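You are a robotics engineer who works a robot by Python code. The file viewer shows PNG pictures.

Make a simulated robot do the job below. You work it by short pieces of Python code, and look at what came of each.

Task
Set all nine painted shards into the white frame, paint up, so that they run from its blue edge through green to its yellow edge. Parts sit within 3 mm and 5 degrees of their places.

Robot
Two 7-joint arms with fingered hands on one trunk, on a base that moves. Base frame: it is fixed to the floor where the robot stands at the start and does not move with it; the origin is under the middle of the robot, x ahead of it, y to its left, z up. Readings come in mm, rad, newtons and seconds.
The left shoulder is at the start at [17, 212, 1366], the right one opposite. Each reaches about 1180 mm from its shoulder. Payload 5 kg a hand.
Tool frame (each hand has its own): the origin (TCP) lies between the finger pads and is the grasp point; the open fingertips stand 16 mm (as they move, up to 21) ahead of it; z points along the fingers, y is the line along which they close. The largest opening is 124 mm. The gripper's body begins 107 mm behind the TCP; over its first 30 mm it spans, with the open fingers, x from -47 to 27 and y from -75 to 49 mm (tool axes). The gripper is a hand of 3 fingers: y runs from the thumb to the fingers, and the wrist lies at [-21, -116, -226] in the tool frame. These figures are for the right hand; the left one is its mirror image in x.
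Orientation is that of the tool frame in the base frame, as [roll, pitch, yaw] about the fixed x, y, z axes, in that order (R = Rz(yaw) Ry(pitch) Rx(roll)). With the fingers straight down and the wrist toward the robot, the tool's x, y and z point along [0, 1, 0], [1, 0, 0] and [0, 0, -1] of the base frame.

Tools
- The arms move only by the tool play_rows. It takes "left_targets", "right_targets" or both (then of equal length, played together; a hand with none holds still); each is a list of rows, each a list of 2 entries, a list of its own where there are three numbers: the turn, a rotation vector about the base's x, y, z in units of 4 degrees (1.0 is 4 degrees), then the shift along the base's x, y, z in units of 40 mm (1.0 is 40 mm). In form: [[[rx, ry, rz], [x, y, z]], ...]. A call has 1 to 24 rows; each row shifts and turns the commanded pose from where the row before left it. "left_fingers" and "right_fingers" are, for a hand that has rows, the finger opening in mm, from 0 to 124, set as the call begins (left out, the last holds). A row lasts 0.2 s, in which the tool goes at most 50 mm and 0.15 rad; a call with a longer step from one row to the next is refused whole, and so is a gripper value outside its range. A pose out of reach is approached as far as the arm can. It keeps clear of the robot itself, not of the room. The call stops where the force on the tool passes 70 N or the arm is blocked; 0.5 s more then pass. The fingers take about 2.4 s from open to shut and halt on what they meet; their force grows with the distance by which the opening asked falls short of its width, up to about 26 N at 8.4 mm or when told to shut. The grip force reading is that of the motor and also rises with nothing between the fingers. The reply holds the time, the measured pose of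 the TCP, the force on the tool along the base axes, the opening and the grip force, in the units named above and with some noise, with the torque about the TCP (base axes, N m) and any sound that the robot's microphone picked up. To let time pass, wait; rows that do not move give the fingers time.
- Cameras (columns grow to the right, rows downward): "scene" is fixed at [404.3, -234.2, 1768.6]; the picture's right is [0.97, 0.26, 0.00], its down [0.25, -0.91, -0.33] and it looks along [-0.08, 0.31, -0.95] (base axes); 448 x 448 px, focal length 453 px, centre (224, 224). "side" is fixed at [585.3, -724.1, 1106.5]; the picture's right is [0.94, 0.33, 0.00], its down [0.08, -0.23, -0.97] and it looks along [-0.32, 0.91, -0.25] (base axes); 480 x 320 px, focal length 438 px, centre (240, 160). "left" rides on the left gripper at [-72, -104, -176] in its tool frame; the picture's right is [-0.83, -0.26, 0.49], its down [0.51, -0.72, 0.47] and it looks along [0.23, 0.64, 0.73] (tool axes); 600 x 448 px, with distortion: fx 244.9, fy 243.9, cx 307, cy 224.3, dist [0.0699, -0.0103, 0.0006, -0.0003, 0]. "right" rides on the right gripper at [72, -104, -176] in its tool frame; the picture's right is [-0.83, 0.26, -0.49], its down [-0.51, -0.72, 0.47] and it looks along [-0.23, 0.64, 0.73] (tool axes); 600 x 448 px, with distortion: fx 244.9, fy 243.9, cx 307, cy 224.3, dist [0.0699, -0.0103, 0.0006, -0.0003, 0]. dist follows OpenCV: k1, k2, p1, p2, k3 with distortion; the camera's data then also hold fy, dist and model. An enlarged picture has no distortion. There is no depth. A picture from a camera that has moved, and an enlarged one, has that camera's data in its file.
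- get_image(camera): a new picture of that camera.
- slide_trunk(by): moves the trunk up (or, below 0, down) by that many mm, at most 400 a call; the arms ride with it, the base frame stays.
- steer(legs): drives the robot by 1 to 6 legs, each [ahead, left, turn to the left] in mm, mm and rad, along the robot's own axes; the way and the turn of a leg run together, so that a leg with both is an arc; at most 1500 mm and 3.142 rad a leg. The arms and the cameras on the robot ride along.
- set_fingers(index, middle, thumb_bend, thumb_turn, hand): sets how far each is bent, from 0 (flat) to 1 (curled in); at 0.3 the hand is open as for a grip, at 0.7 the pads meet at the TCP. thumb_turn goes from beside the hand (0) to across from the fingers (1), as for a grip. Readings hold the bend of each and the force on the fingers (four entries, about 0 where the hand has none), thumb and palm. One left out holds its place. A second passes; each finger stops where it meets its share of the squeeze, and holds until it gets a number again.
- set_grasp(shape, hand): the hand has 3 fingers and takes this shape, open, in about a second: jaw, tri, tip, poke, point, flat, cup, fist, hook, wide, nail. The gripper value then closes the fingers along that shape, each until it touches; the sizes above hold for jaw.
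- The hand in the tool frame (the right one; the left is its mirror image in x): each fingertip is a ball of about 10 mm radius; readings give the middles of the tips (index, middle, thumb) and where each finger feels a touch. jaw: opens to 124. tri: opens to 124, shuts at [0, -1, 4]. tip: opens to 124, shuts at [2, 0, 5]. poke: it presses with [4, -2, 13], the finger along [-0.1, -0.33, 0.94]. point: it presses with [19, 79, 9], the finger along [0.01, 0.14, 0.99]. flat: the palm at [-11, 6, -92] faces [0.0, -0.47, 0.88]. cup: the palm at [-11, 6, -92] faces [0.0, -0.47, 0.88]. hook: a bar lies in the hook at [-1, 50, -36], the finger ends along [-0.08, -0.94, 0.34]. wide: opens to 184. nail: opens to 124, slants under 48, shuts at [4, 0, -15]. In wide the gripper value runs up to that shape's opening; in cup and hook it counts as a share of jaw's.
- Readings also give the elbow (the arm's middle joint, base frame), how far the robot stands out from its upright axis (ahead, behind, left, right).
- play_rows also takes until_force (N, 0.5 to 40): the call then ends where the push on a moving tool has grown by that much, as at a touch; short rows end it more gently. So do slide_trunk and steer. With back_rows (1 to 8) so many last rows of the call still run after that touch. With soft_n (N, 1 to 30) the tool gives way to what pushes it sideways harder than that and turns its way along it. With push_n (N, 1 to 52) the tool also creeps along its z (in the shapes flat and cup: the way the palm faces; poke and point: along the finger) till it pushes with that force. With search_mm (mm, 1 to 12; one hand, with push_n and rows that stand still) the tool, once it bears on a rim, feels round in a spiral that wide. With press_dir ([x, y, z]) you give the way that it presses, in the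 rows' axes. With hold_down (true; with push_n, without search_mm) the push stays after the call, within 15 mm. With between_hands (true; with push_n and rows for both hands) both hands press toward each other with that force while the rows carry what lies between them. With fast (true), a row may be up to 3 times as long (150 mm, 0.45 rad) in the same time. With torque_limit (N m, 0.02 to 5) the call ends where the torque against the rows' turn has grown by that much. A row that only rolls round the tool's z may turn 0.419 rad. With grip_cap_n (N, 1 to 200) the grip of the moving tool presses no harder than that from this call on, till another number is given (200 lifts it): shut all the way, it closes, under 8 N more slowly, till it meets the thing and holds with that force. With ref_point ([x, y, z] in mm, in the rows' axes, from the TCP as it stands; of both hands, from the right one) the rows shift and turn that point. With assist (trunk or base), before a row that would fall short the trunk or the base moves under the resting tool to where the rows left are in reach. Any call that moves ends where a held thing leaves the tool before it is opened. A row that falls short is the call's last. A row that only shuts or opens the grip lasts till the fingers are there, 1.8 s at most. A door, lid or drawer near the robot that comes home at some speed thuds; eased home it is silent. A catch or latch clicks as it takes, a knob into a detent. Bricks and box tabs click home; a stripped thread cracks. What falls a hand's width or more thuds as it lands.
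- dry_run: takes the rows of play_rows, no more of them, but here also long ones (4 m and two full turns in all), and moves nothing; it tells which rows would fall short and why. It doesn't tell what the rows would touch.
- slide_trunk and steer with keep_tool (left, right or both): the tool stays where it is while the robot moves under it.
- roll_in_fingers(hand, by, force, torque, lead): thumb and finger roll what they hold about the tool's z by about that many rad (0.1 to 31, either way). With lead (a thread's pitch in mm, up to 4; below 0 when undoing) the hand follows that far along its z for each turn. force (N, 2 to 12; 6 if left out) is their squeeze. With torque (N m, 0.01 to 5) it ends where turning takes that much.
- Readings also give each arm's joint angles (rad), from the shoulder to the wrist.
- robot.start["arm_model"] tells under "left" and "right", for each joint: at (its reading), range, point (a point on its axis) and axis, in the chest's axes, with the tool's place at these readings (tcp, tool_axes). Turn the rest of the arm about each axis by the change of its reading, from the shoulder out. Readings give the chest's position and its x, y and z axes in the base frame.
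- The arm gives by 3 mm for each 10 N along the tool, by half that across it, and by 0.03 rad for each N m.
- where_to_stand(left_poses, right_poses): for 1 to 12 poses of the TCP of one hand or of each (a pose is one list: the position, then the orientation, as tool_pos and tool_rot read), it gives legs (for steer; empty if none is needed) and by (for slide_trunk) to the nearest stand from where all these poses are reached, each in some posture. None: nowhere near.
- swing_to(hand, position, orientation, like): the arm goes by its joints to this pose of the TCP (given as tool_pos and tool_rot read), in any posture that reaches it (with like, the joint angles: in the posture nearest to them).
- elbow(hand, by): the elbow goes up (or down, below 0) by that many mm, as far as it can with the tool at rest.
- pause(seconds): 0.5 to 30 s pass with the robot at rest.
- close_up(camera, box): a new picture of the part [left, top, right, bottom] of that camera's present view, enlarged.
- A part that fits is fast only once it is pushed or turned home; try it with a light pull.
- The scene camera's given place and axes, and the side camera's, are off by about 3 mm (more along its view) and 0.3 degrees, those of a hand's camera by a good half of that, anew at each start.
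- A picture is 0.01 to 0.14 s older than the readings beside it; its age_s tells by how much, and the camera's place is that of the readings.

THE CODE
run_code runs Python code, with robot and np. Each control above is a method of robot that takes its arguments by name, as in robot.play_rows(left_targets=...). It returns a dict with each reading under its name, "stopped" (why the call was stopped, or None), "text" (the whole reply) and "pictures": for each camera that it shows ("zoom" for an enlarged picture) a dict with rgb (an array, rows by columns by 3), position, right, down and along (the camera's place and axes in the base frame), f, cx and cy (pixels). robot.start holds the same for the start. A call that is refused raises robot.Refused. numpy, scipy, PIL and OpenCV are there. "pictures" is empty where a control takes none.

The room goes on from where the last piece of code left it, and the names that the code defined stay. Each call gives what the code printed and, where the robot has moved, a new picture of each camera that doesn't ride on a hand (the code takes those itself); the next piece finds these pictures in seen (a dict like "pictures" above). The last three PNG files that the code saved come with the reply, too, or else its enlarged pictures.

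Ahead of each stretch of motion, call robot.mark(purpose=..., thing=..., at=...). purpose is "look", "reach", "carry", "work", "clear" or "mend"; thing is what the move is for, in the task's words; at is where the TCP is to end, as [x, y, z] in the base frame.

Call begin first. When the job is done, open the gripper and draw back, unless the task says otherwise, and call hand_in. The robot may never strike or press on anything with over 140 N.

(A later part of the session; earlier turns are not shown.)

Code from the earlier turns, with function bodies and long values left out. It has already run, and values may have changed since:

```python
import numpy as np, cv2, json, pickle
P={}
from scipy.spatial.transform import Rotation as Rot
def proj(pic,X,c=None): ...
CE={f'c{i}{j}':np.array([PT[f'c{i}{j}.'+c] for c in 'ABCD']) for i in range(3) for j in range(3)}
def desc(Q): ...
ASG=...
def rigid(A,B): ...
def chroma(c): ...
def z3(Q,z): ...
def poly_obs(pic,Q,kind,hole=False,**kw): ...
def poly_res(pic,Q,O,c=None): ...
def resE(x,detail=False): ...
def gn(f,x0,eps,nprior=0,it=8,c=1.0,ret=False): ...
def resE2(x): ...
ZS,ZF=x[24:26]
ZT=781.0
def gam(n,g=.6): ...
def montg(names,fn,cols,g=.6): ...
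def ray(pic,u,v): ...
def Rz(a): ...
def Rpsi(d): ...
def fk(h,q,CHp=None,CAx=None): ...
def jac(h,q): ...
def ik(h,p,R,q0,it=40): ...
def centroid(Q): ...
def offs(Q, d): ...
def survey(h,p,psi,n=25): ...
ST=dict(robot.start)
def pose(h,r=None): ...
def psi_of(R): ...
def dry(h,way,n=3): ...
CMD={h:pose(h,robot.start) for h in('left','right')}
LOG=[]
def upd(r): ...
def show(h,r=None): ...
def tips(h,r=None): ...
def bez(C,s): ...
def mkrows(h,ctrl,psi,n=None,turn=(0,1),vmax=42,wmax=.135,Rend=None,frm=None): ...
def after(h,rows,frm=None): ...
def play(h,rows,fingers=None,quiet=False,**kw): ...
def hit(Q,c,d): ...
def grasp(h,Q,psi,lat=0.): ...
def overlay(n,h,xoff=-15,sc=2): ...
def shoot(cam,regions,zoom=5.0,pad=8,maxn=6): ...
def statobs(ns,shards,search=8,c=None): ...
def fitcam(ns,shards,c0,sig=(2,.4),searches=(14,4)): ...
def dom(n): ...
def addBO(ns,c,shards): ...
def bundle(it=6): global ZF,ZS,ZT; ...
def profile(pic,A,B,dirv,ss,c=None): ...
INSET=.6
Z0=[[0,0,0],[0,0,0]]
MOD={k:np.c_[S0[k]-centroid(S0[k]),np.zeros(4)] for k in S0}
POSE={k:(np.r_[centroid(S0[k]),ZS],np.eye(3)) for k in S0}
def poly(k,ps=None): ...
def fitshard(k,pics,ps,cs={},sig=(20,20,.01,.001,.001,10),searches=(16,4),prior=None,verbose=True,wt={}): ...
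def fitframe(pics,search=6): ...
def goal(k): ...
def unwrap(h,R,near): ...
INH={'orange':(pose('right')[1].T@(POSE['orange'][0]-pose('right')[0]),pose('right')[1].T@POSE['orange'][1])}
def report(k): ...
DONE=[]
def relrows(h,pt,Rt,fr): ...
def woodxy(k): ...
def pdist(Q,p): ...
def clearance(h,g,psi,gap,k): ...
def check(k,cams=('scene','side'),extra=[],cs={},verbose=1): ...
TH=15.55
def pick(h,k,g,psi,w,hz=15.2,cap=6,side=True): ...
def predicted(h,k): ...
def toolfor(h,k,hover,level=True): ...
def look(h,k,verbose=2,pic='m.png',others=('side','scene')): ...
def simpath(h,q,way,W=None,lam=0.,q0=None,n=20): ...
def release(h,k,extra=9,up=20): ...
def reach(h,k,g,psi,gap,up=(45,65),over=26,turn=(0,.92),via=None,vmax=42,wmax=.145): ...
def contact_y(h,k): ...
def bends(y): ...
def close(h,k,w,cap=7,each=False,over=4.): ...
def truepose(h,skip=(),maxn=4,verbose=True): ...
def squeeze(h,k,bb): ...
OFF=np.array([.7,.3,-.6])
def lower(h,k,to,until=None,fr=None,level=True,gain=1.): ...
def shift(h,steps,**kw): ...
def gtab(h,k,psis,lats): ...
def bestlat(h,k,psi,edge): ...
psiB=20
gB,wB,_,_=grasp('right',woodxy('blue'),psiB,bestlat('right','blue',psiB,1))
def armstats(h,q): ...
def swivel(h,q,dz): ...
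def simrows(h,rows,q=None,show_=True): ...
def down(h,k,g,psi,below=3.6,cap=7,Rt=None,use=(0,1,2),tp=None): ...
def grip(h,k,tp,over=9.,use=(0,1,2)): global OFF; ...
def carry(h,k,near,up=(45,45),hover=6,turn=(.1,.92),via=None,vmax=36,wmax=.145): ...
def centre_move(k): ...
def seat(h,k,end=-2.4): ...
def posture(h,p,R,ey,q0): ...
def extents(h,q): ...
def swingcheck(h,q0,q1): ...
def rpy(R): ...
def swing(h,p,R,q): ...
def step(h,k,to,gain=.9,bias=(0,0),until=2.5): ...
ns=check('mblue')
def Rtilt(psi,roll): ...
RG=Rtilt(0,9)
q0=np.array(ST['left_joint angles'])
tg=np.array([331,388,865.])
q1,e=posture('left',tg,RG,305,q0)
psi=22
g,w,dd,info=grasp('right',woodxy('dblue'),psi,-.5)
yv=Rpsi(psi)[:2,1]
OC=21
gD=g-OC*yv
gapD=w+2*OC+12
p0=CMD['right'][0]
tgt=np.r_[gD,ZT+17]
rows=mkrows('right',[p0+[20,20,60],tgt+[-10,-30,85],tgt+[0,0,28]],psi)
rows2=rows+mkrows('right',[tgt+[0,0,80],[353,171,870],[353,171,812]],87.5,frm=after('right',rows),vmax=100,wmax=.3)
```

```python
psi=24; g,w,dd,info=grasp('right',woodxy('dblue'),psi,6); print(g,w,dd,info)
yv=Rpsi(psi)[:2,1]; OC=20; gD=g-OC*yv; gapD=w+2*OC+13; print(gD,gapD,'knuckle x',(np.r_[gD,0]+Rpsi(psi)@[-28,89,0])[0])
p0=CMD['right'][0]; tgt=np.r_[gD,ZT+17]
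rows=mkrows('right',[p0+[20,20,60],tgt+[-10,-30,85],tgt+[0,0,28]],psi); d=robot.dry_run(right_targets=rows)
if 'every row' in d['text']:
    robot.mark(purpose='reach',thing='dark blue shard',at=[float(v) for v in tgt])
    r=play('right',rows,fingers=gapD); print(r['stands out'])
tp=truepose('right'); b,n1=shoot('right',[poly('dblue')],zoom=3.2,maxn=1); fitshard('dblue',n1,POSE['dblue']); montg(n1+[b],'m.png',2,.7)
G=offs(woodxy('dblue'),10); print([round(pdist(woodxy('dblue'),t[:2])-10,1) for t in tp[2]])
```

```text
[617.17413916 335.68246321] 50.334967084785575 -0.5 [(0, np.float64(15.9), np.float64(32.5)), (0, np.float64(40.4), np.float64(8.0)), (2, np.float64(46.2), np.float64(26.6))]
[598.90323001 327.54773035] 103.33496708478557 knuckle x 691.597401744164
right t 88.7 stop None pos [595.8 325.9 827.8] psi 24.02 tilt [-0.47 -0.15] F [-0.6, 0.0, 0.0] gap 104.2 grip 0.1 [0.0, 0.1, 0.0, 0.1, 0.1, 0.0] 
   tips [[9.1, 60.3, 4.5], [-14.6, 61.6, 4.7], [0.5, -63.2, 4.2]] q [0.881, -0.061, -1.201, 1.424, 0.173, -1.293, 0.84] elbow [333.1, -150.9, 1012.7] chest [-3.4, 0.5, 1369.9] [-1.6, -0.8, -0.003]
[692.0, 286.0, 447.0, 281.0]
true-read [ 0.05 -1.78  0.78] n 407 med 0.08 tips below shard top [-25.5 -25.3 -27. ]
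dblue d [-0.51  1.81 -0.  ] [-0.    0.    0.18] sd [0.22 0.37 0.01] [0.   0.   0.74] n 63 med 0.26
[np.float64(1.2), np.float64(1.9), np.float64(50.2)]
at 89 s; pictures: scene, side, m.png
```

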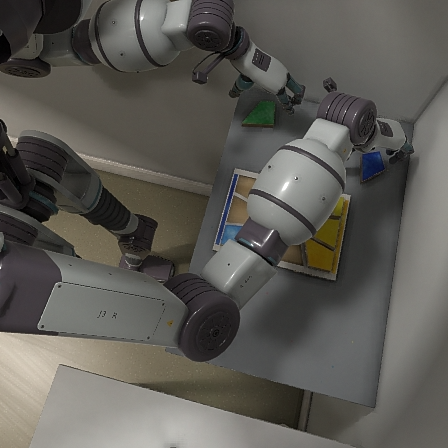

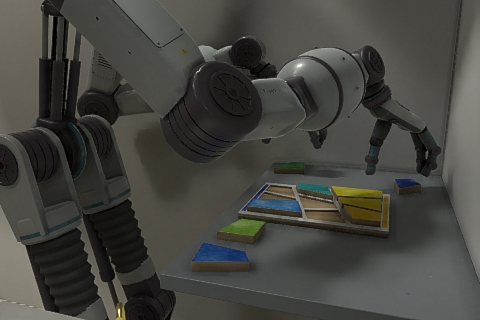

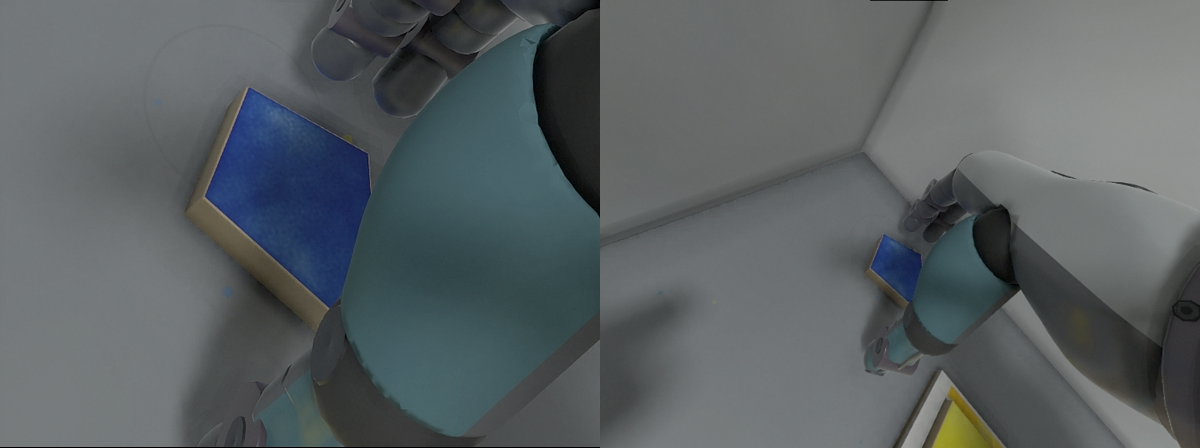

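```python
BY=np.array([[.30,71.3,72.4],[.40,56.0,57.2],[.48,43.4,45.1],[.54,33.8,35.4],[.70,8.5,10.5],[.80,-7,-5]])
def grip(h,k,tp,over=9.,use=(0,1,2),turn=None):
    global OFF
    pt,Rt,T=tp; OFF=pose(h)[0]-pt
    b,n=shoot(h,[poly(k)],zoom=3.2,maxn=1); ps=fitshard(k,n,POSE[k])
    if ps is None or np.linalg.norm(ps[0]-POSE[k][0])>4: print('shard is not where it was'); montg(n+[b],'m.png',2,.7); return False
    y=contact_y(h,k); bb=bends(y+over*np.array([-1,-1,1])); print('contact',y.round(1),np.round(bb,3))
    a={n_:v for i,(n_,v) in enumerate(zip(('index','middle','thumb_bend'),bb)) if i in use}
    if turn is not None: a['thumb_turn']=turn
    r=robot.set_fingers(hand=h,**a); upd(r); show(h,r); p,R=pose(h); tc=r.get(h+'_touch'); print(r[h+'_bend'],'touch',tc); ok=True
    if tc and len(tc)==3 and len(use)==3:
        for t,c in zip(np.array(r[h+'_fingertips']),tc):
            if c is not None and len(c)==3:
                d=R@(np.array(c)-t); a=np.degrees(np.arctan2(-d[2],np.hypot(*d[:2]))); print('  tilt',round(a,1),end=''); ok&=a<15
    b,n1=shoot(h,[poly(k)],zoom=3.2,maxn=1); p2=fitshard(k,n1,ps); f=r[h+'_finger forces']; montg(n+n1,'m.png',2,.7)
    if p2 is not None:
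        POSE[k]=(POSE[k][0]+p2[0]-ps[0],p2[1]@ps[1].T@POSE[k][1]); INH[k]=(R.T@(POSE[k][0]+OFF-p),R.T@POSE[k][1])
    if p2 is not None and f[4]>2.5 and ok:
        OFF=np.array([.5,.6,-.3]); POSE[k]=predicted(h,k); return True
    return False
ok,tp=down('right','dblue',gD,psi,below=3.0,tp=tp)
if ok: ok=grip('right','dblue',tp,over=10,turn=1.0); print(ok)
```

```text
true-read [-1.82 -1.44 -0.41] n 106 med 0.05 tips below shard top [4.6 4.9 3.6]
down err [-1.   1.8 -1.3] [0.2, -0.4, -0.6] [0.0, 0.1, 0.1, 0.0, 0.0, 0.0] [696.0, 285.0, 447.0, 280.0]
dblue d [2.12 1.5  0.  ] [ 0.   -0.   -0.07] sd [0.25 0.28 0.01] [0.   0.   0.88] n 62 med 0.19
contact [ 55.1  55.6 -14.3] [0.47  0.466 0.74 ]
right t 91.3 stop None pos [599.4 330.9 798.5] psi 24.02 tilt [-0.54  0.14] F [-0.3, 0.2, -0.6] gap 74.3 grip 0.1 [0.1, 0.1, 0.0, 0.0, 0.1, 0.1] 
   tips [[9.3, 51.7, 5.7], [-15.6, 46.4, 5.8], [-5.0, -36.6, 7.7]] q [0.981, -0.044, -1.363, 1.356, 0.255, -1.203, 0.977] elbow [362.0, -154.5, 1039.8] chest [-2.3, -0.0, 1369.5] [-1.6, -0.8, -0.003]
[0.42, 0.46, 0.35, 1.0] touch None
dblue d [-0.34  0.63 -0.  ] [ 0.   -0.   -1.85] sd [1.81e+01 8.53e+00 1.00e-02] [0.   0.   2.06] n 9 med 0.02
False
at 91 s; pictures: scene, side, m.png
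```

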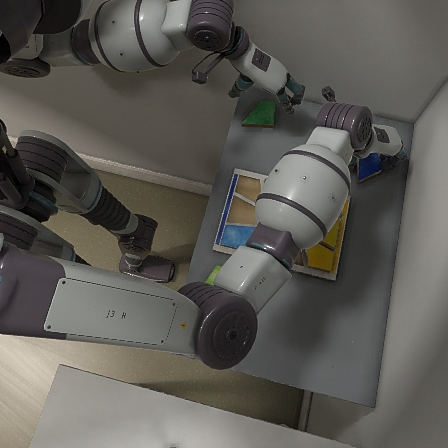

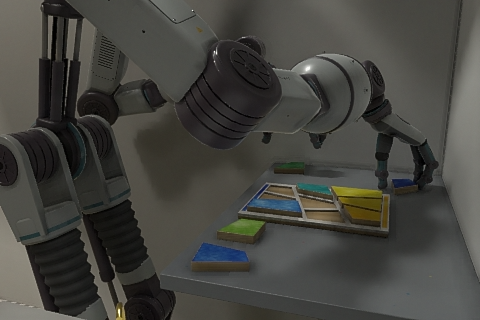

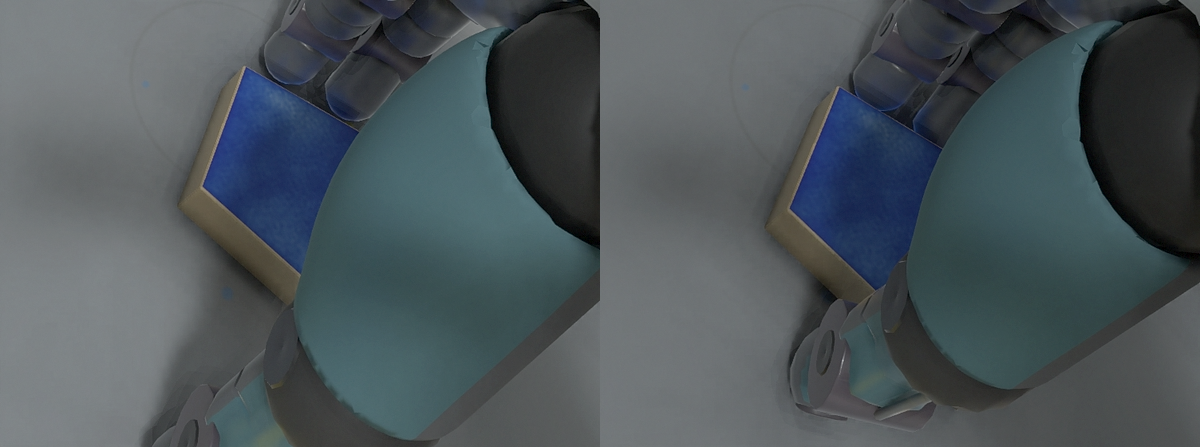

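```python
print(LOG[-1]['text'])
r=robot.pause(seconds=0.5); upd(r); show('right',r); print(r['right_bend'],r.get('right_touch'))
b,n2=shoot('side',[np.vstack([poly('dblue'),tips('right'),tips('right')+[0,0,60]])],zoom=5,maxn=1); b,n3=shoot('scene',[poly('dblue')],zoom=5.5,maxn=1); b,n1=shoot('right',[poly('dblue')],zoom=2.8,maxn=1)
ps=fitshard('dblue',n2+n3+n1,(POSE['dblue'][0]-np.r_[yv*7,0],POSE['dblue'][1]),searches=(40,20,8,3),verbose=2)
montg(n2+n3+n1,'m.png',2,.6)
```

```text
time: 91.3
left_tool_pos: [331.0, 387.5, 865.0]
left_tool_rot: [3.141, -0.157, 1.568]
left_force: [0.1, -0.4, -0.7]
left_mean force: [-0.22, -0.03, -0.09]
left_torque: [-0.03, 0.04, -0.06]
left_finger_gap: 117.4
left_finger_force: 0.1
left_shape: jaw
left_bend: [0.32, 0.32, 0.32, 0.97]
left_finger forces: [0.0, 0.0, 0.1, 0.1, 0.1, 0.0]
left_fingertips: [[-8.9, 68.5, 5.8], [16.3, 69.7, 4.3], [0.0, -70.3, 3.5]]
left_joint angles: [-0.377, 0.197, 0.405, 2.463, 0.335, -1.306, -0.159]
left_elbow: [-203.5, 319.3, 951.9]
right_tool_pos: [599.4, 330.9, 798.5]
right_tool_rot: [-3.134, -0.006, 1.99]
right_force: [-0.3, 0.2, -0.6]
right_mean force: [0.15, -0.03, -0.06]
right_torque: [0.0, -0.03, 0.0]
right_finger_gap: 74.3
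right_finger_force: 0.1
right_shape: fingers
right_bend: [0.42, 0.46, 0.35, 1.0]
right_finger forces: [0.1, 0.1, 0.0, 0.0, 0.1, 0.1]
right_fingertips: [[9.3, 51.7, 5.7], [-15.6, 46.4, 5.8], [-5.0, -36.6, 7.7]]
right_joint angles: [0.981, -0.044, -1.363, 1.356, 0.255, -1.203, 0.977]
right_elbow: [362.0, -154.5, 1039.8]
trunk travel left (down, up): [-549.0, 14.0]
robot x, y, heading: [-1.6, -0.8, -0.003]
stands out: [691.0, 286.0, 447.0, 280.0]
chest position: [-2.3, -0.0, 1369.5]
chest axes: [[0.9837, 0.0, -0.1797], [0.0, 1.0, 0.0], [0.1797, 0.0, 0.9837]]
right t 91.9 stop None pos [599.4 331.  798.6] psi 24.02 tilt [-0.54  0.14] F [-0.1, 0.3, 0.4] gap 58.8 grip 1.4 [0.0, 1.0, 0.1, 0.0, 1.0, 0.0] 
   tips [[9.0, 51.1, 6.7], [-15.3, 47.5, 5.2], [-1.7, -22.4, 6.6]] q [0.981, -0.044, -1.363, 1.356, 0.255, -1.203, 0.977] elbow [362.0, -154.5, 1039.8] chest [-2.3, -0.0, 1369.5] [-1.6, -0.8, -0.003]
[0.43, 0.45, 0.71, 1.0] [None, [-14.2, 38.9, 5.1], [-4.9, -12.3, 7.3]]
dblue d [-0.68 -0.08 -0.  ] [0.   0.   0.11] sd [0.31 0.39 0.01] [0.   0.   0.65] n 111 med 0.27
    sd_171_0 [(0, 8, -0.6), (1, 19, -0.1), (2, 7, 0.2), (3, 14, 0.1)]
    sc_172_0 [(0, 13, 0.2), (1, 21, -0.4), (2, 16, -0.3)]
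    R173_0 [(3, 13, -1.0)]
at 92 s; pictures: scene, side, m.png
```

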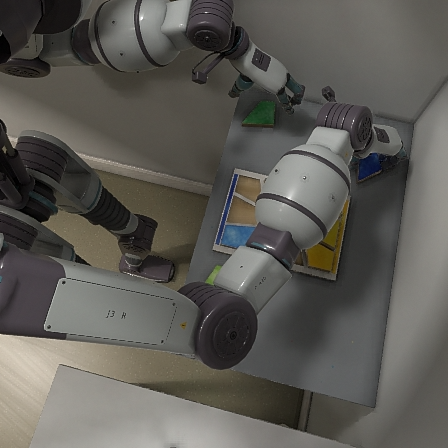

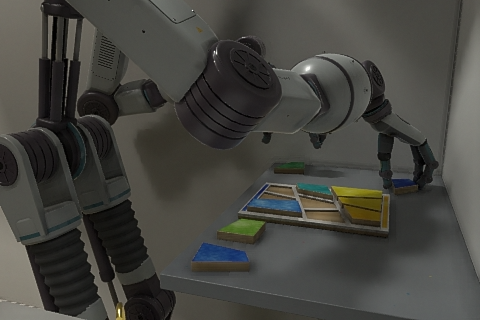

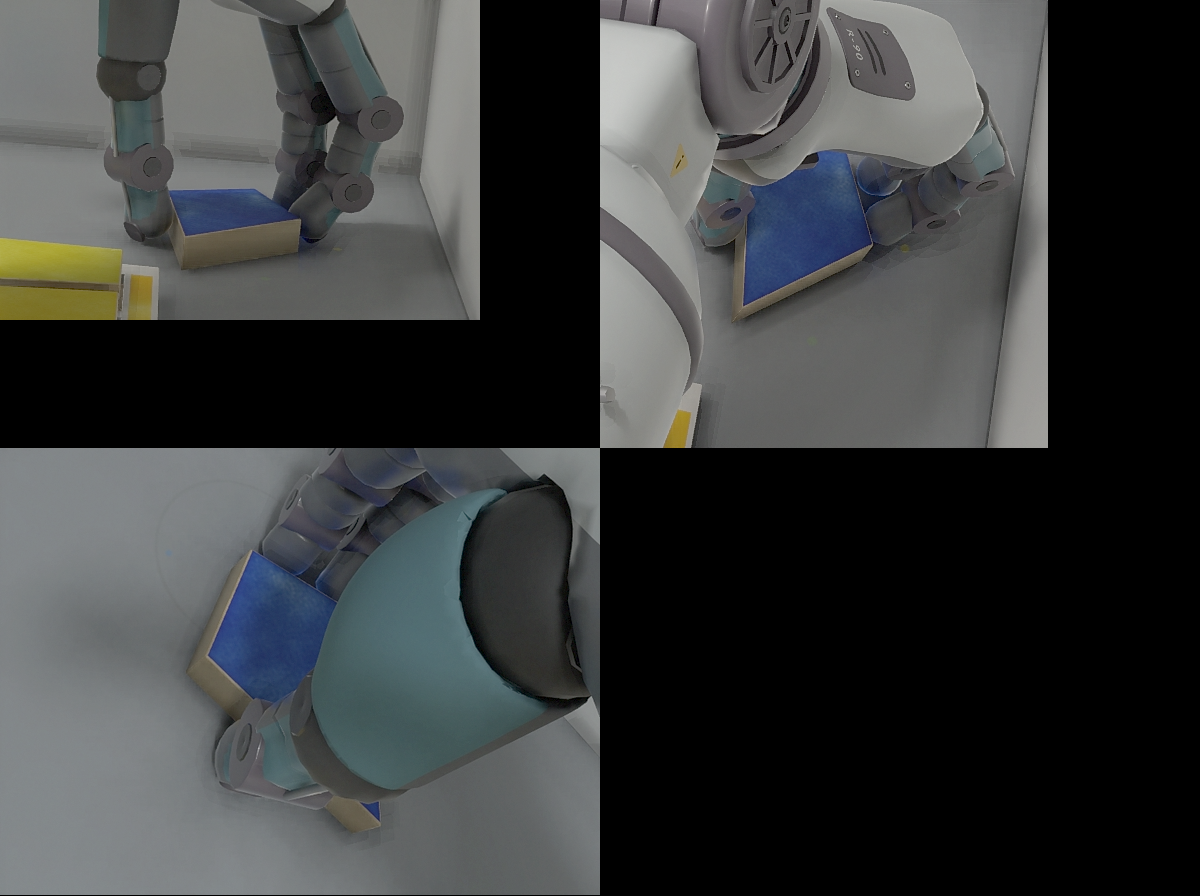

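```python
POSE['dblue']=ps
r=robot.set_fingers(index=.49,middle=.50,thumb_bend=.80,hand='right'); upd(r); show('right',r); print(r['right_bend'],r.get('right_touch'))
b,n2=shoot('side',[poly('dblue')],zoom=5.5,maxn=1); b,n3=shoot('scene',[poly('dblue')],zoom=5.5,maxn=1)
POSE['dblue']=fitshard('dblue',n2+n3,POSE['dblue'],verbose=2); OFF=np.array([1.,1.,0]); p,R=pose('right'); INH['dblue']=(R.T@(POSE['dblue'][0]+OFF-p),R.T@POSE['dblue'][1])
montg(n2+n3,'m.png',2,.6); f=r['right_finger forces']
if f[4]>3 and min(f[:2])>.8:
    if carry('right','dblue',90,turn=(.12,.92)): L_=look('right','dblue')
```

```text
right t 92.8 stop None pos [599.3 331.  798.6] psi 24.02 tilt [-0.54  0.14] F [-0.7, 0.6, -1.0] gap 54.1 grip 6.8 [3.4, 3.6, 0.0, 0.0, 6.6, 0.0] 
   tips [[8.5, 49.3, 5.5], [-15.8, 48.8, 5.2], [-2.1, -19.0, 6.3]] q [0.981, -0.044, -1.363, 1.358, 0.255, -1.203, 0.977] elbow [362.0, -154.5, 1039.8] chest [-2.4, -0.0, 1369.5] [-1.6, -0.8, -0.003]
[0.44, 0.45, 0.73, 1.0] [[9.0, 42.6, 6.0], [-15.8, 40.4, 5.4], [-3.6, -10.9, 6.4]]
dblue d [2.99 0.99 0.  ] [ 0.    0.   -2.12] sd [0.33 0.46 0.01] [0.   0.   0.72] n 104 med 0.19
    sd_174_0 [(0, 8, -0.6), (1, 21, 0.2), (2, 8, 0.2), (3, 15, -1.7)]
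    sc_175_0 [(0, 13, 0.2), (1, 20, -0.1), (2, 15, -0.0), (3, 4, 0.8)]
15 93.32134158972272 every row is in reach
right t 96.1 stop None pos [343.1 179.  816.7] psi 93.24 tilt [-0.09 -0.38] F [0.1, 0.9, -0.7] gap 53.8 grip 6.2 [3.3, 3.5, 0.0, 0.0, 6.3, 0.1] 
   tips [[8.5, 49.3, 5.5], [-15.8, 48.8, 5.2], [-2.1, -19.0, 6.3]] q [1.14, 0.415, -1.709, 2.011, 0.873, -0.845, 0.051] elbow [385.4, -370.8, 1103.6] chest [-2.4, -0.0, 1369.7] [-1.6, -0.8, -0.003]
[471.0, 285.0, 447.0, 447.0]
cam n 1196 med 0.19 robot-model [ 0.49  0.41 -1.62]
dblue d [-1.01 -0.09  1.67] [-0.62  1.15  0.49] sd [0.31 0.51 0.54] [0.58 1.24 0.87] n 90 med 0.13
    R176_0 [(0, 20, -0.0), (2, 15, 0.0), (3, 22, -0.1)]
    sd_178_0 [(0, 10, -0.1), (1, 8, -2.2), (2, 15, 0.0)]
dblue off goal [-3.56 -0.99 11.99] rot [-0.55  0.93  0.42] gaps [2.0, 4.69, -1.38, -2.98] underside over ribs [7.8 7.1 7.3 8.2]
at 96 s; pictures: scene, side, m.png
```

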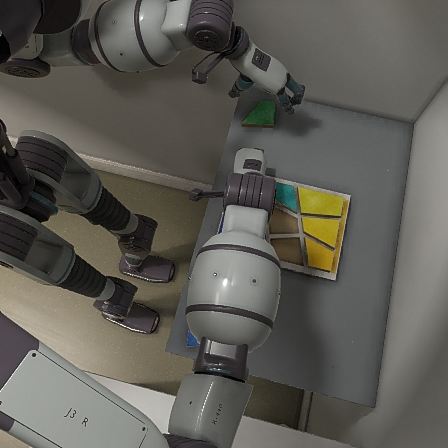

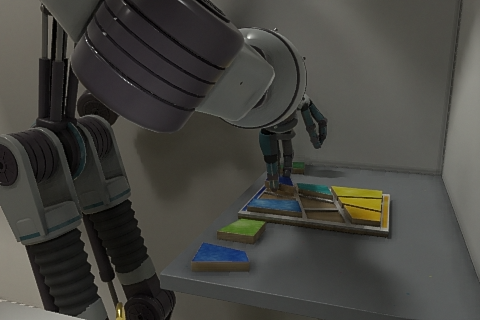

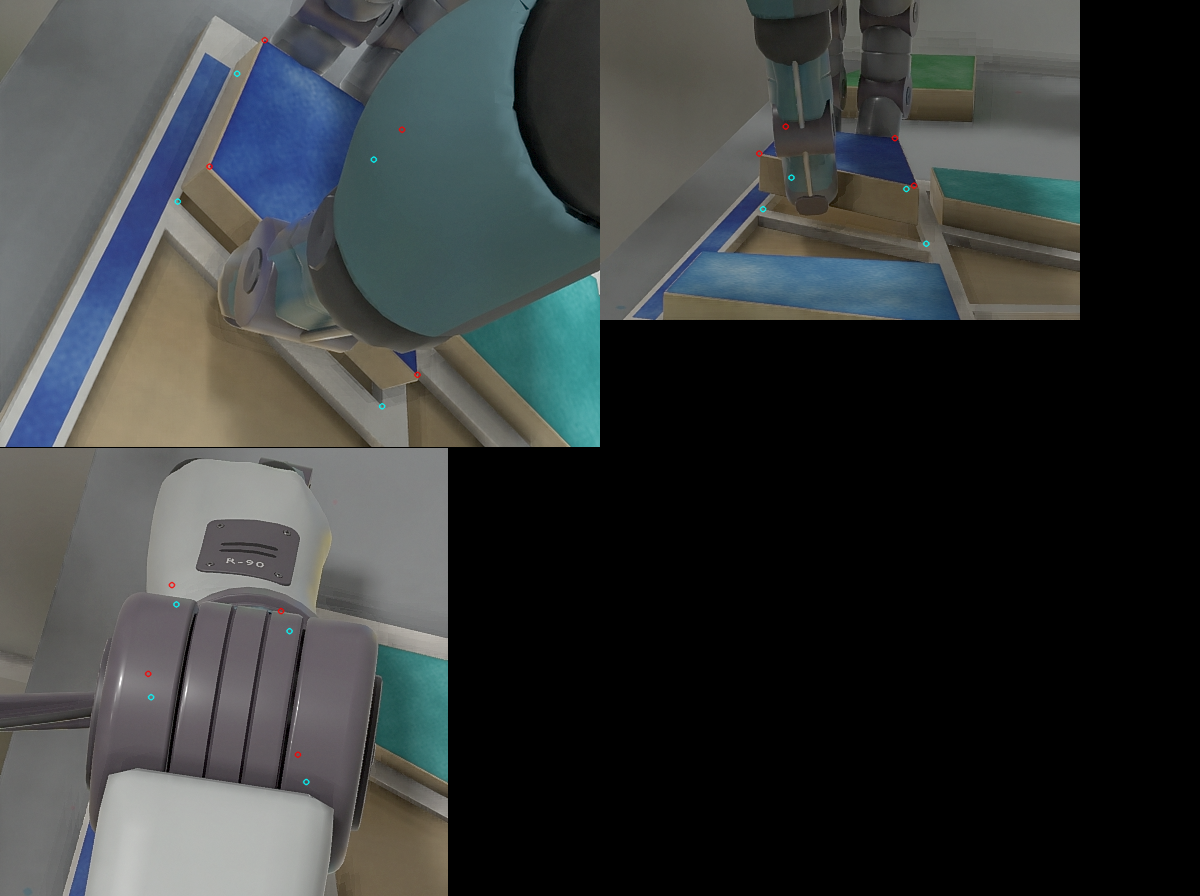

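```python
pt,Rt=toolfor('right','dblue',3.0); rows=relrows('right',pt,Rt,[(.6,.1),(.92,.3),(.92,.65),(.92,1)])
r=play('right',rows,quiet=True); n1,n2,n3,c=look('right','dblue',2,pic=None)
def zoomshow(k,ns,cs,fn='m.png',sc=2):
    ims=[]
    for n in ns:
        im=cv2.resize(gam(n,.55),None,fx=sc,fy=sc,interpolation=cv2.INTER_CUBIC); t,R=POSE[k]
        B=t+np.c_[offs(MOD[k][:,:2],INSET),np.full(4,-TH)]@R.T
        for Z,col in((poly(k),(255,0,0)),(B,(255,0,255)),(z3(CE[ASG[k]],ZF),(0,255,255))):
            for i in range(4):
                for s in np.linspace(0,1,12):
                    u=proj(n,Z[i]+(Z[(i+1)%4]-Z[i])*s,cs.get(n))[0]*sc; cv2.circle(im,tuple((u*16-8).astype(int)),14,col,-1,cv2.LINE_AA,4)
        P['tmp%d'%len(ims)]={'rgb':im}; ims.append('tmp%d'%len(ims))
    montg(ims,fn,2,1)
zoomshow('dblue',n1+n3[:1],{n:c for n in n1})
```

```text
cam n 1206 med 0.18 robot-model [-0.14  0.4  -2.12]
dblue d [-0.39  0.76 -1.61] [0.16 0.29 0.13] sd [0.32 0.49 0.5 ] [0.57 1.12 0.85] n 81 med 0.13
    R180_0 [(0, 20, -0.2), (2, 15, -0.1), (3, 12, -0.1)]
    sd_182_0 [(0, 10, 0.4), (1, 8, -0.3), (2, 16, -0.0)]
dblue off goal [0.03 0.56 6.11] rot [0.34 0.68 0.62] gaps [0.2, 0.49, 1.22, 0.6] underside over ribs [2.3 1.7 1.  2. ]
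at 97 s; pictures: scene, side
```

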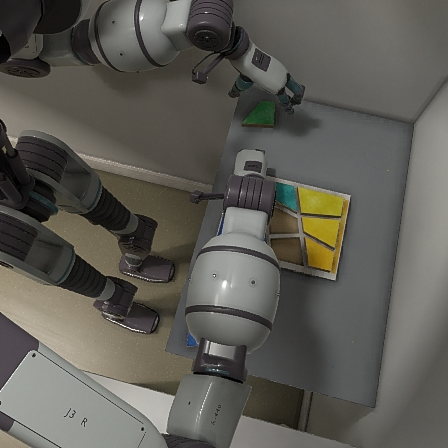

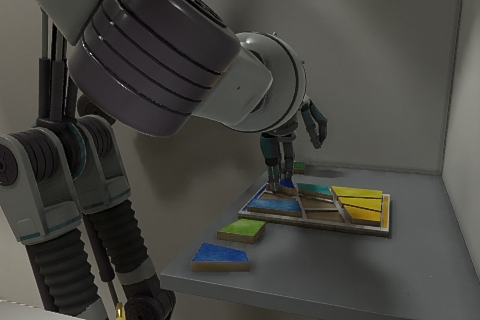

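View /workdir/runs/start0/m.png

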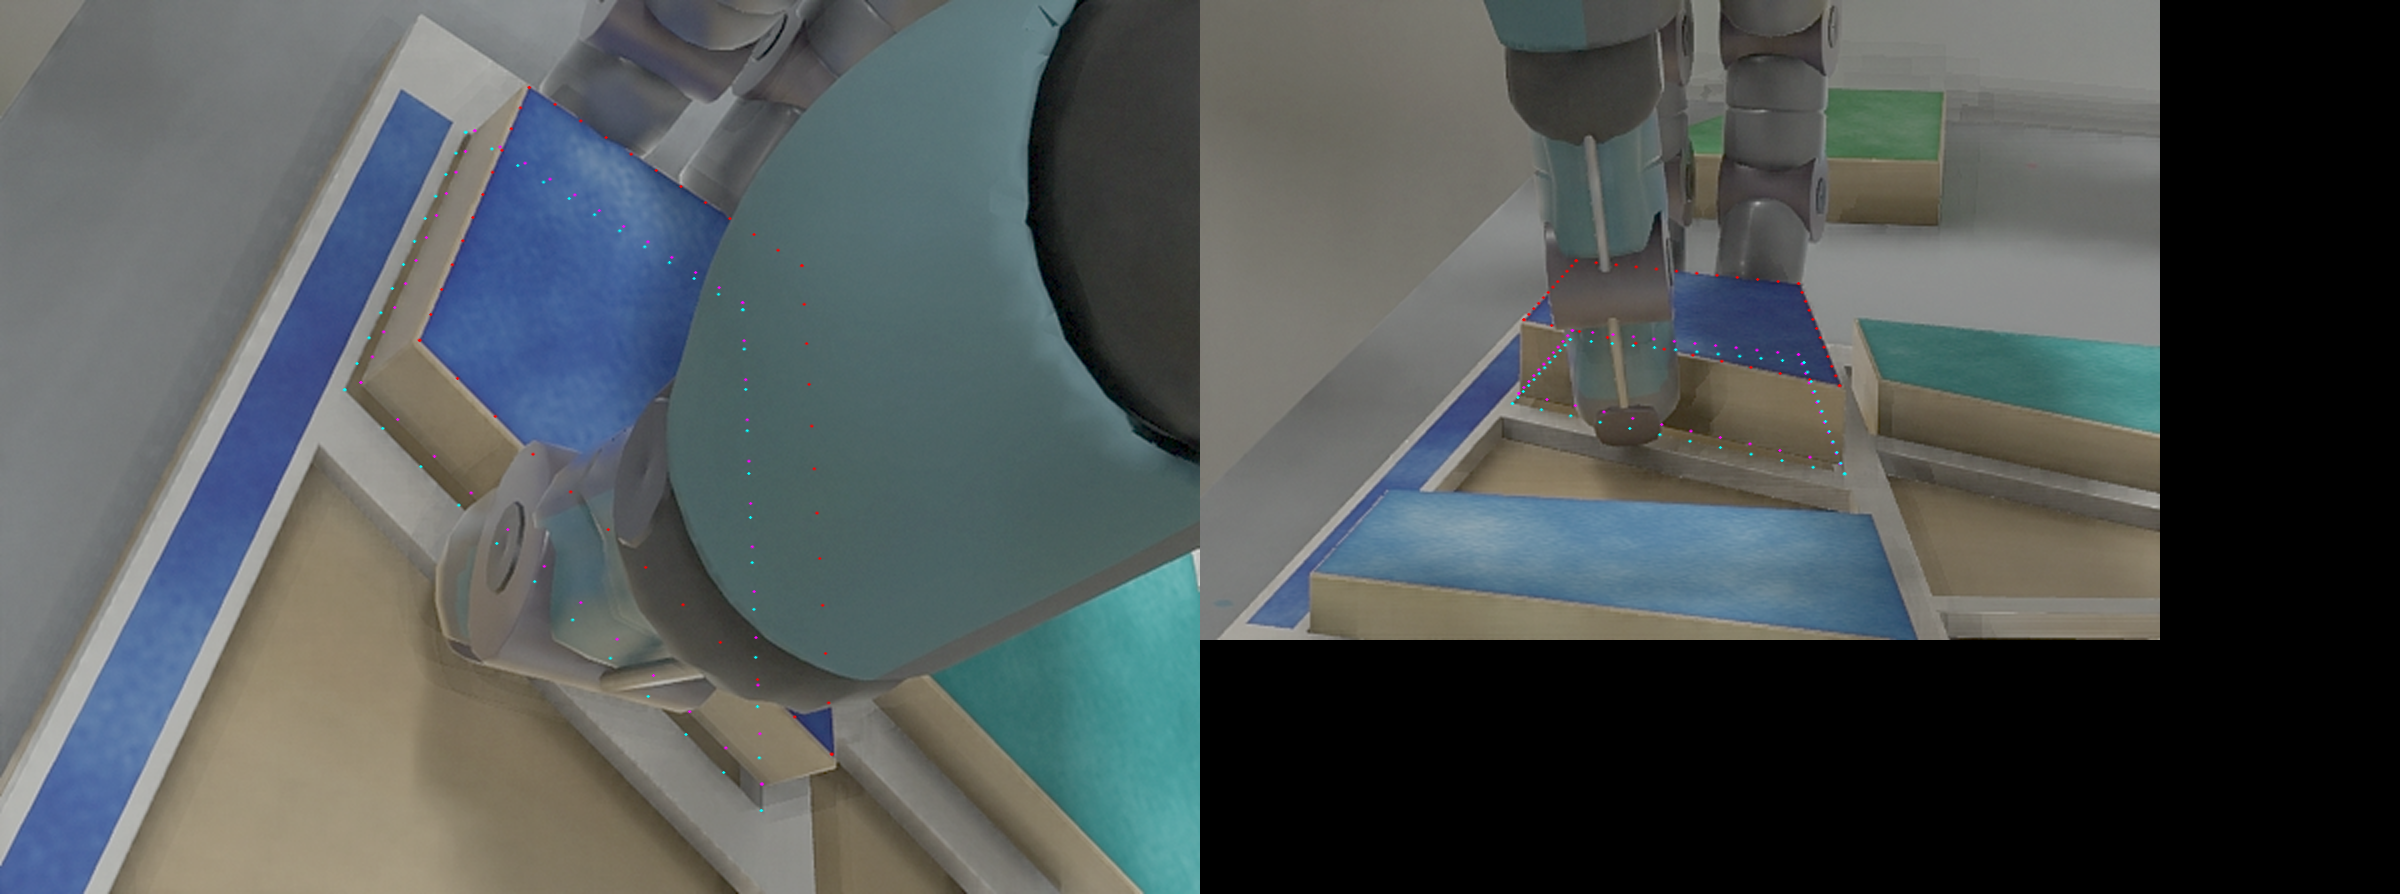

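```python
r=shift('right',[(0,-.4,-.8),(0,0,-1.3),(0,0,-1.2)],until_force=2.5); L_=look('right','dblue',2)
```

```text
!! stopped in row 3 (right hand): the force on the tool changed by as much as was asked; the commanded pose now lies on the row's line, as far along as the tool got ['time: 98.8', "right joints allow a turn about the tool's z of: [2.269, -3.491]", 'trunk travel left (down, up): [-549.0, 15.0]', 'robot x, y, heading: [-1.6, -0.8, -0.003]', 'stands out: [469.0, 286.0, 447.0, 448.0]', 'chest position: [-2.5, -0.0, 1369.7]', 'chest axes: [[0.9839, 0.0, -0.179], [0.0, 1.0, 0.0], [0.179, 0.0, 0.9839]]', "stopped in row 3 (right hand): the force on the tool changed by as much as was asked; the commanded pose now lies on the row's line, as far along as the tool got"]
  -> [346.3, 179.4, 809.4] [-0.5, -0.4, 0.3] [3.2, 3.6, 0.1, 0.0, 7.0, 0.0]
cam n 1203 med 0.22 robot-model [ 0.9   0.44 -0.96]
dblue d [0.79 0.41 0.93] [-0.05 -0.09  0.14] sd [0.36 0.51 0.52] [0.57 1.2  0.93] n 77 med 0.17
    R184_0 [(0, 20, -0.2), (2, 15, -0.1), (3, 8, -0.1)]
    sd_186_0 [(0, 10, 0.4), (1, 8, -0.2), (2, 16, 0.1)]
dblue off goal [0.01 0.57 4.25] rot [0.29 0.53 0.76] gaps [0.15, 0.35, 1.16, 0.55] underside over ribs [ 0.3 -0.2 -0.7  0.1]
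at 99 s; pictures: scene, side, m.png
```

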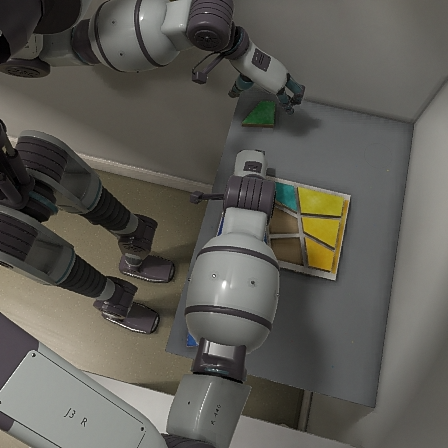

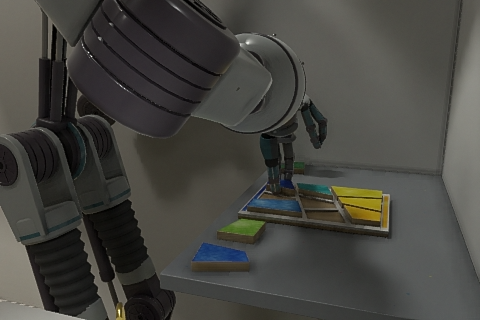

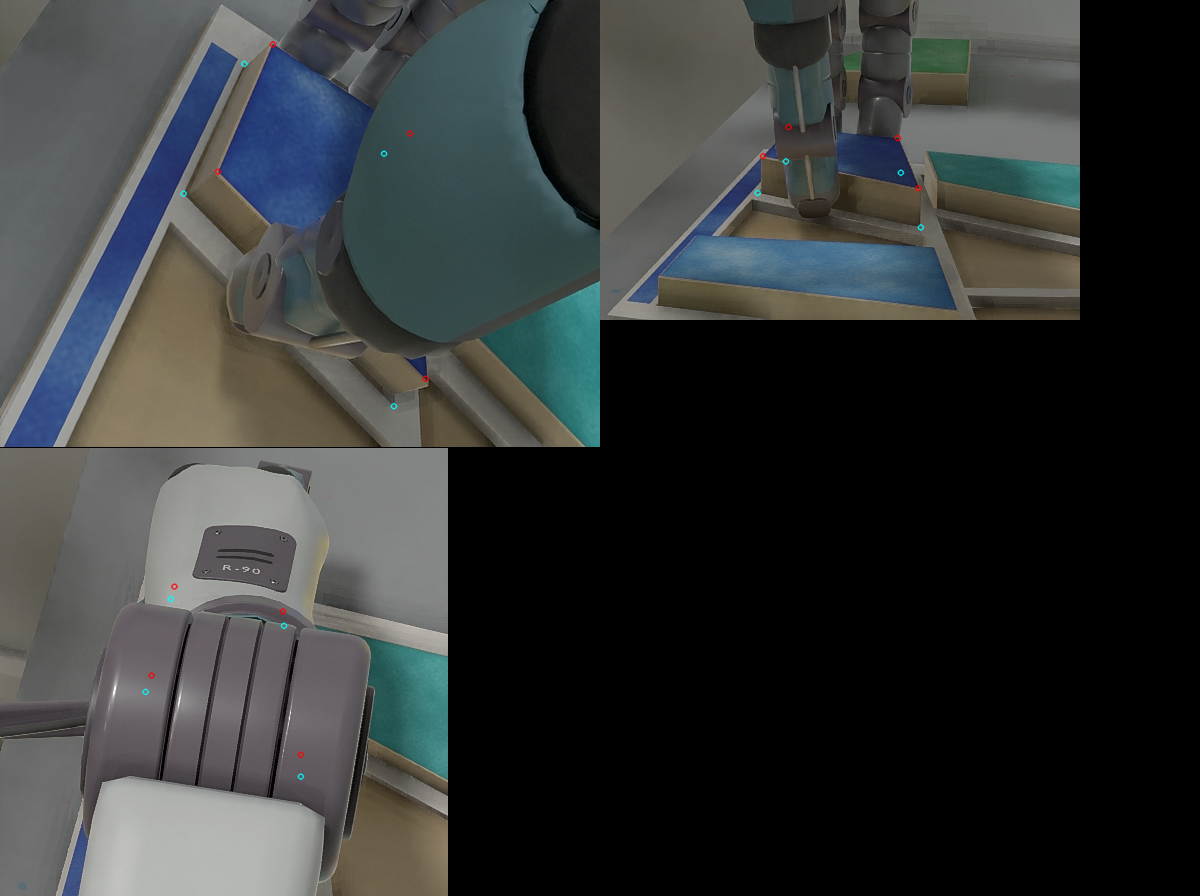

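```python
p0=CMD['right'][0]; robot.mark(purpose='clear',thing='dark blue shard',at=[float(v) for v in p0+[0,0,20]])
r=play('right',[Z0,Z0,[[0,0,0],[0,0,.2]],[[0,0,0],[0,0,.3]]],fingers=96)
ps=POSE['dblue']; POSE['dblue']=(ps[0]-[0,0,4],ps[1])
b,n1=shoot('right',[poly('dblue')],zoom=3.2,maxn=1); ns=check('dblue',cams=('side',),extra=n1); montg(ns,'m.png',2,.7)
d,w_,gaps,und=report('dblue')
if und.max()<-2.5:
    DONE.append('dblue'); reach('right','blue',gB,psiB,None,up=(45,50),over=26)
    ns=check('dblue'); tp=truepose('right'); montg(ns,'m.png',2,.7)
```

```text
right t 103.9 stop None pos [346.5 181.  829.6] psi 93.3 tilt [0.5  0.35] F [0.5, -0.8, 0.7] gap 97.8 grip 0.0 [0.0, 0.1, 0.1, 0.1, 0.0, 0.0] 
   tips [[8.3, 58.0, 4.8], [-15.1, 57.8, 4.3], [-0.6, -58.8, 4.0]] q [1.147, 0.422, -1.693, 2.03, 0.869, -0.853, 0.054] elbow [382.1, -375.9, 1103.4] chest [-2.5, 0.1, 1369.7] [-1.6, -0.8, -0.003]
dblue d [-0.66 -0.49  0.08] [-0.36 -0.5  -0.23] sd [0.43 0.44 0.46] [0.64 1.43 1.07] n 94 med 0.09
dblue off goal [-0.65  0.08  0.33] rot [-0.07  0.03  0.53] gaps [0.8, 1.23, 0.56, 0.13] underside over ribs [-4.1 -4.1 -4.  -4. ]
dblue off goal [-0.65  0.08  0.33] rot [-0.07  0.03  0.53] gaps [0.8, 1.23, 0.56, 0.13] underside over ribs [-4.1 -4.1 -4.  -4. ]
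11 every row is in reach
right t 106.4 stop None pos [ 351.3 -153.6  825.3] psi 19.61 tilt [-0.04  0.05] F [-0.2, -0.1, -0.1] gap 97.8 grip 0.2 [0.0, 0.0, 0.0, 0.1, 0.0, 0.0] 
   tips [[8.3, 58.0, 4.8], [-15.1, 57.8, 4.3], [-0.6, -58.8, 4.0]] q [0.63, 1.119, -1.363, 2.424, 0.044, -1.096, 1.19] elbow [129.3, -626.4, 1153.7] chest [-3.9, -0.1, 1370.8] [-1.6, -0.8, -0.003]
[447.0, 286.0, 447.0, 705.0] [[403.1, -126.3, 820.5], [410.8, -148.4, 821.0], [296.1, -173.9, 821.3]]
dblue d [ 0.87  0.51 -0.19] [ 0.1  -0.04 -0.11] sd [0.28 0.36 0.31] [0.58 0.87 0.61] n 141 med 0.1
dblue off goal [0.23 0.6  0.14] rot [ 0.03 -0.01  0.42] gaps [0.3, 0.3, 1.37, 1.07] underside over ribs [-4.3 -4.2 -4.3 -4.3]
true-read [0.2  0.76 0.81] n 1763 med 0.09 tips below shard top [-23.4 -23.8 -24.1]
at 106 s; pictures: scene, side, m.png
```

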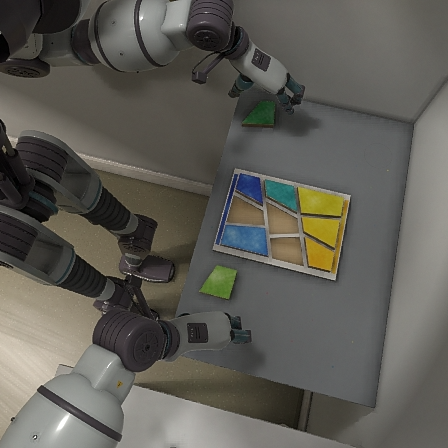

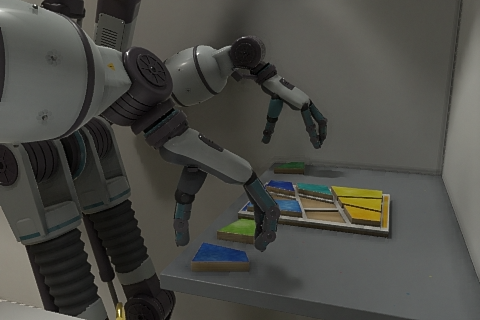

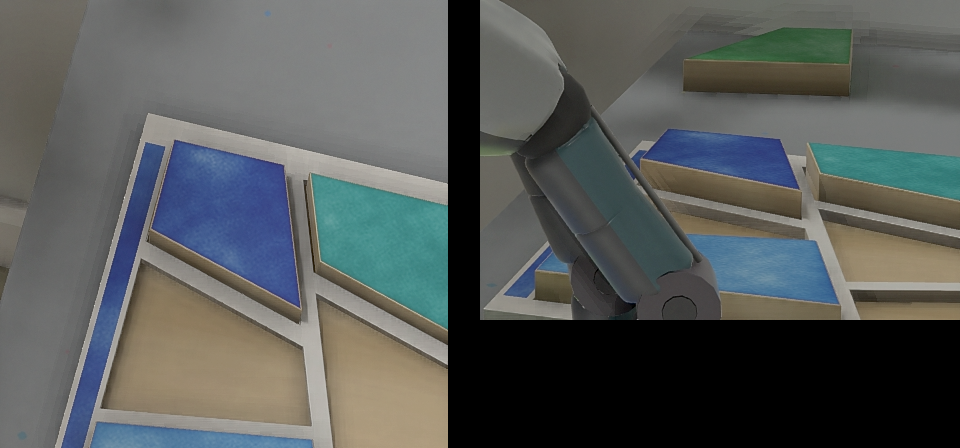

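```python
def margins(h,k,tp):
    pt,Rt,T=tp; Q=woodxy(k); G=offs(Q,10); y=Rt[:2,1]/np.linalg.norm(Rt[:2,1]); out=[]
    for t,side in zip(T,(1,1,-1)):
        c=t[:2]-y*((t[:2]-pt[:2])@y); tt,i,_,_=hit(G,c,y)[-1 if side>0 else 0]; e=Q[(i+1)%4]-Q[i]; Le=np.linalg.norm(e); s_=(c+tt*y-Q[i])@e/Le
        out.append((i,round(float(s_),1),round(float(Le-s_),1),round(float(pdist(Q,t[:2])-10),1)))
    print('edge, margins, air',out); return min(min(o[1:3]) for o in out)
ok,tp=down('right','blue',gB,psiB,below=2.8,tp=tp)
if ok and margins('right','blue',tp)>2.5 and grip('right','blue',tp,over=9):
    if carry('right','blue',11): L_=look('right','blue')
```

```text
true-read [0.66 0.45 1.07] n 1411 med 0.12 tips below shard top [0.8 0.3 0. ]
down err [-0.7 -0.2  2.4] [0.4, 0.1, -0.4] [0.0, 0.0, 0.0, 0.0, 0.0, 0.0] [444.0, 286.0, 447.0, 701.0]
at 108 s; pictures: scene, side, 644_zoom.png, 645_zoom.png, 646_zoom.png
```

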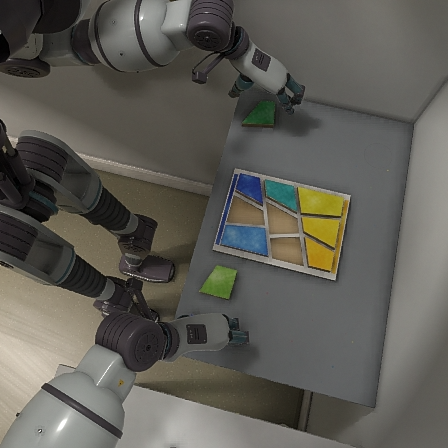

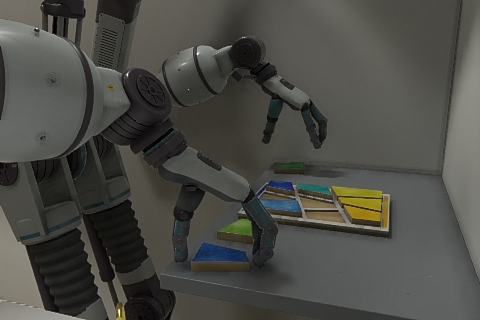

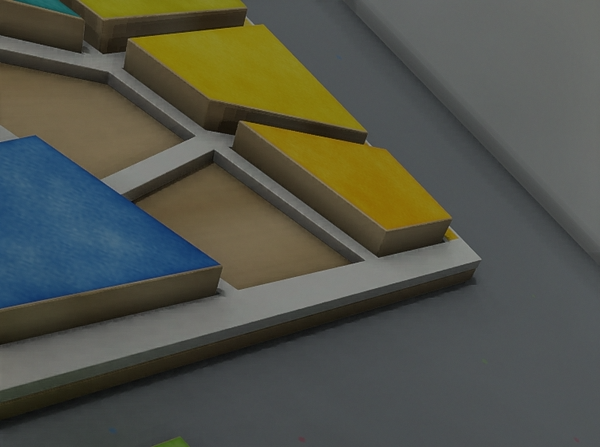

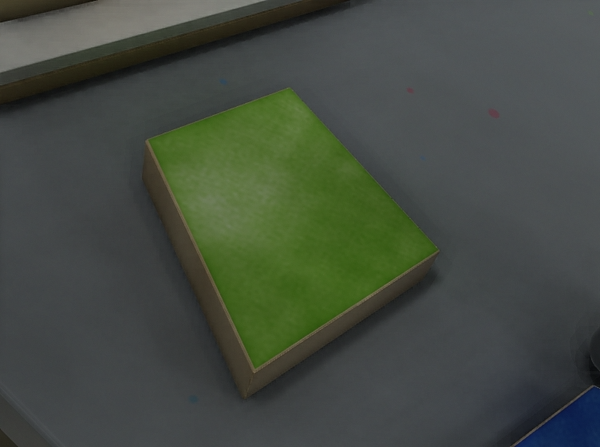

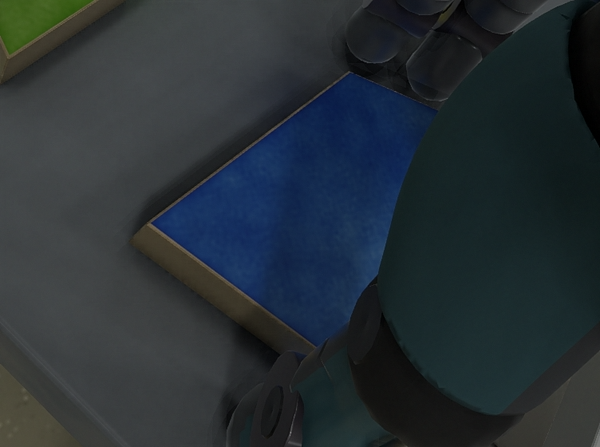

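```python
r=shift('right',[(.2,0,-1.5),(0,0,-1.0)]); tp=truepose('right')
if (ZS-tp[2][:,2]).min()>1.2 and margins('right','blue',tp)>2.5 and grip('right','blue',tp,over=10):
    if carry('right','blue',11): L_=look('right','blue')
```

```text
-> [349.2, -154.7, 797.4] [0.0, 0.4, 0.3] [0.0, 0.0, 0.1, 0.0, 0.0, 0.1]
true-read [-0.61 -0.66  1.89] n 1431 med 0.11 tips below shard top [3.6 3.1 2.6]
edge, margins, air [(1, 6.4, 27.5, 8.8), (1, 30.1, 3.8, 5.0), (3, 17.7, 50.0, 9.2)]
blue d [-0.37  0.67 -0.  ] [-0.    0.   -0.04] sd [0.18 0.17 0.01] [0.   0.   0.36] n 91 med 0.07
contact [ 49.1  52.7 -49.4] [0.507 0.484 0.515]
right t 109.8 stop None pos [ 349.3 -154.7  797.5] psi 19.61 tilt [-0.   -0.06] F [0.6, -0.4, -0.1] gap 80.9 grip 3.1 [1.2, 2.2, 0.0, 0.0, 3.5, 0.1] 
   tips [[9.0, 45.1, 5.8], [-15.9, 49.3, 4.8], [2.3, -49.8, 5.5]] q [0.59, 1.098, -1.372, 2.372, -0.009, -1.063, 1.203] elbow [122.1, -618.8, 1140.5] chest [-3.8, -0.1, 1370.9] [-1.6, -0.8, -0.003]
[0.46, 0.45, 0.42, 0.98] touch [[8.6, 38.1, 6.1], [-16.7, 40.7, 4.9], [0.5, -40.5, 5.0]]
  tilt 2.4  tilt 0.6  tilt -3.0blue d [-1.72 -0.25 -0.  ] [-0.    0.   -2.23] sd [0.21 0.17 0.01] [0.   0.   0.39] n 82 med 0.1
13 12.991795441059411 every row is in reach
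right t 112.7 stop None pos [362.7 127.2 818.8] psi 12.9 tilt [-0.08 -0.31] F [0.6, 0.6, -0.8] gap 80.9 grip 3.2 [1.1, 2.3, 0.0, 0.1, 3.2, 0.1] 
   tips [[9.0, 45.1, 5.8], [-15.9, 49.3, 4.8], [2.3, -49.8, 5.5]] q [0.675, 0.375, -1.436, 2.164, -0.072, -1.648, 1.244] elbow [238.8, -351.1, 967.1] chest [-3.8, 0.2, 1368.7] [-1.6, -0.8, -0.003]
[455.0, 285.0, 447.0, 428.0]
cam n 1230 med 0.21 robot-model [-0.54  1.92  0.14]
blue d [ 1.01 -2.5   0.26] [-0.22 -0.19  0.08] sd [0.2  0.15 0.26] [0.67 0.42 0.33] n 197 med 0.21
    R200_0 [(0, 45, -0.1), (1, 15, -0.2), (3, 29, -0.2)]
    sd_202_0 [(0, 5, -0.2), (1, 3, 0.1), (2, 37, 0.1), (3, 10, -0.4)]
    sc_203_0 [(1, 9, -0.3), (2, 34, -0.6), (3, 10, 0.4)]
blue off goal [-0.47 -1.7  12.13] rot [-0.47 -0.12 -0.01] gaps [2.75, 1.91, -0.84, 0.42] underside over ribs [7.4 7.7 8.  7.9]
at 113 s; pictures: scene, side, m.png
```

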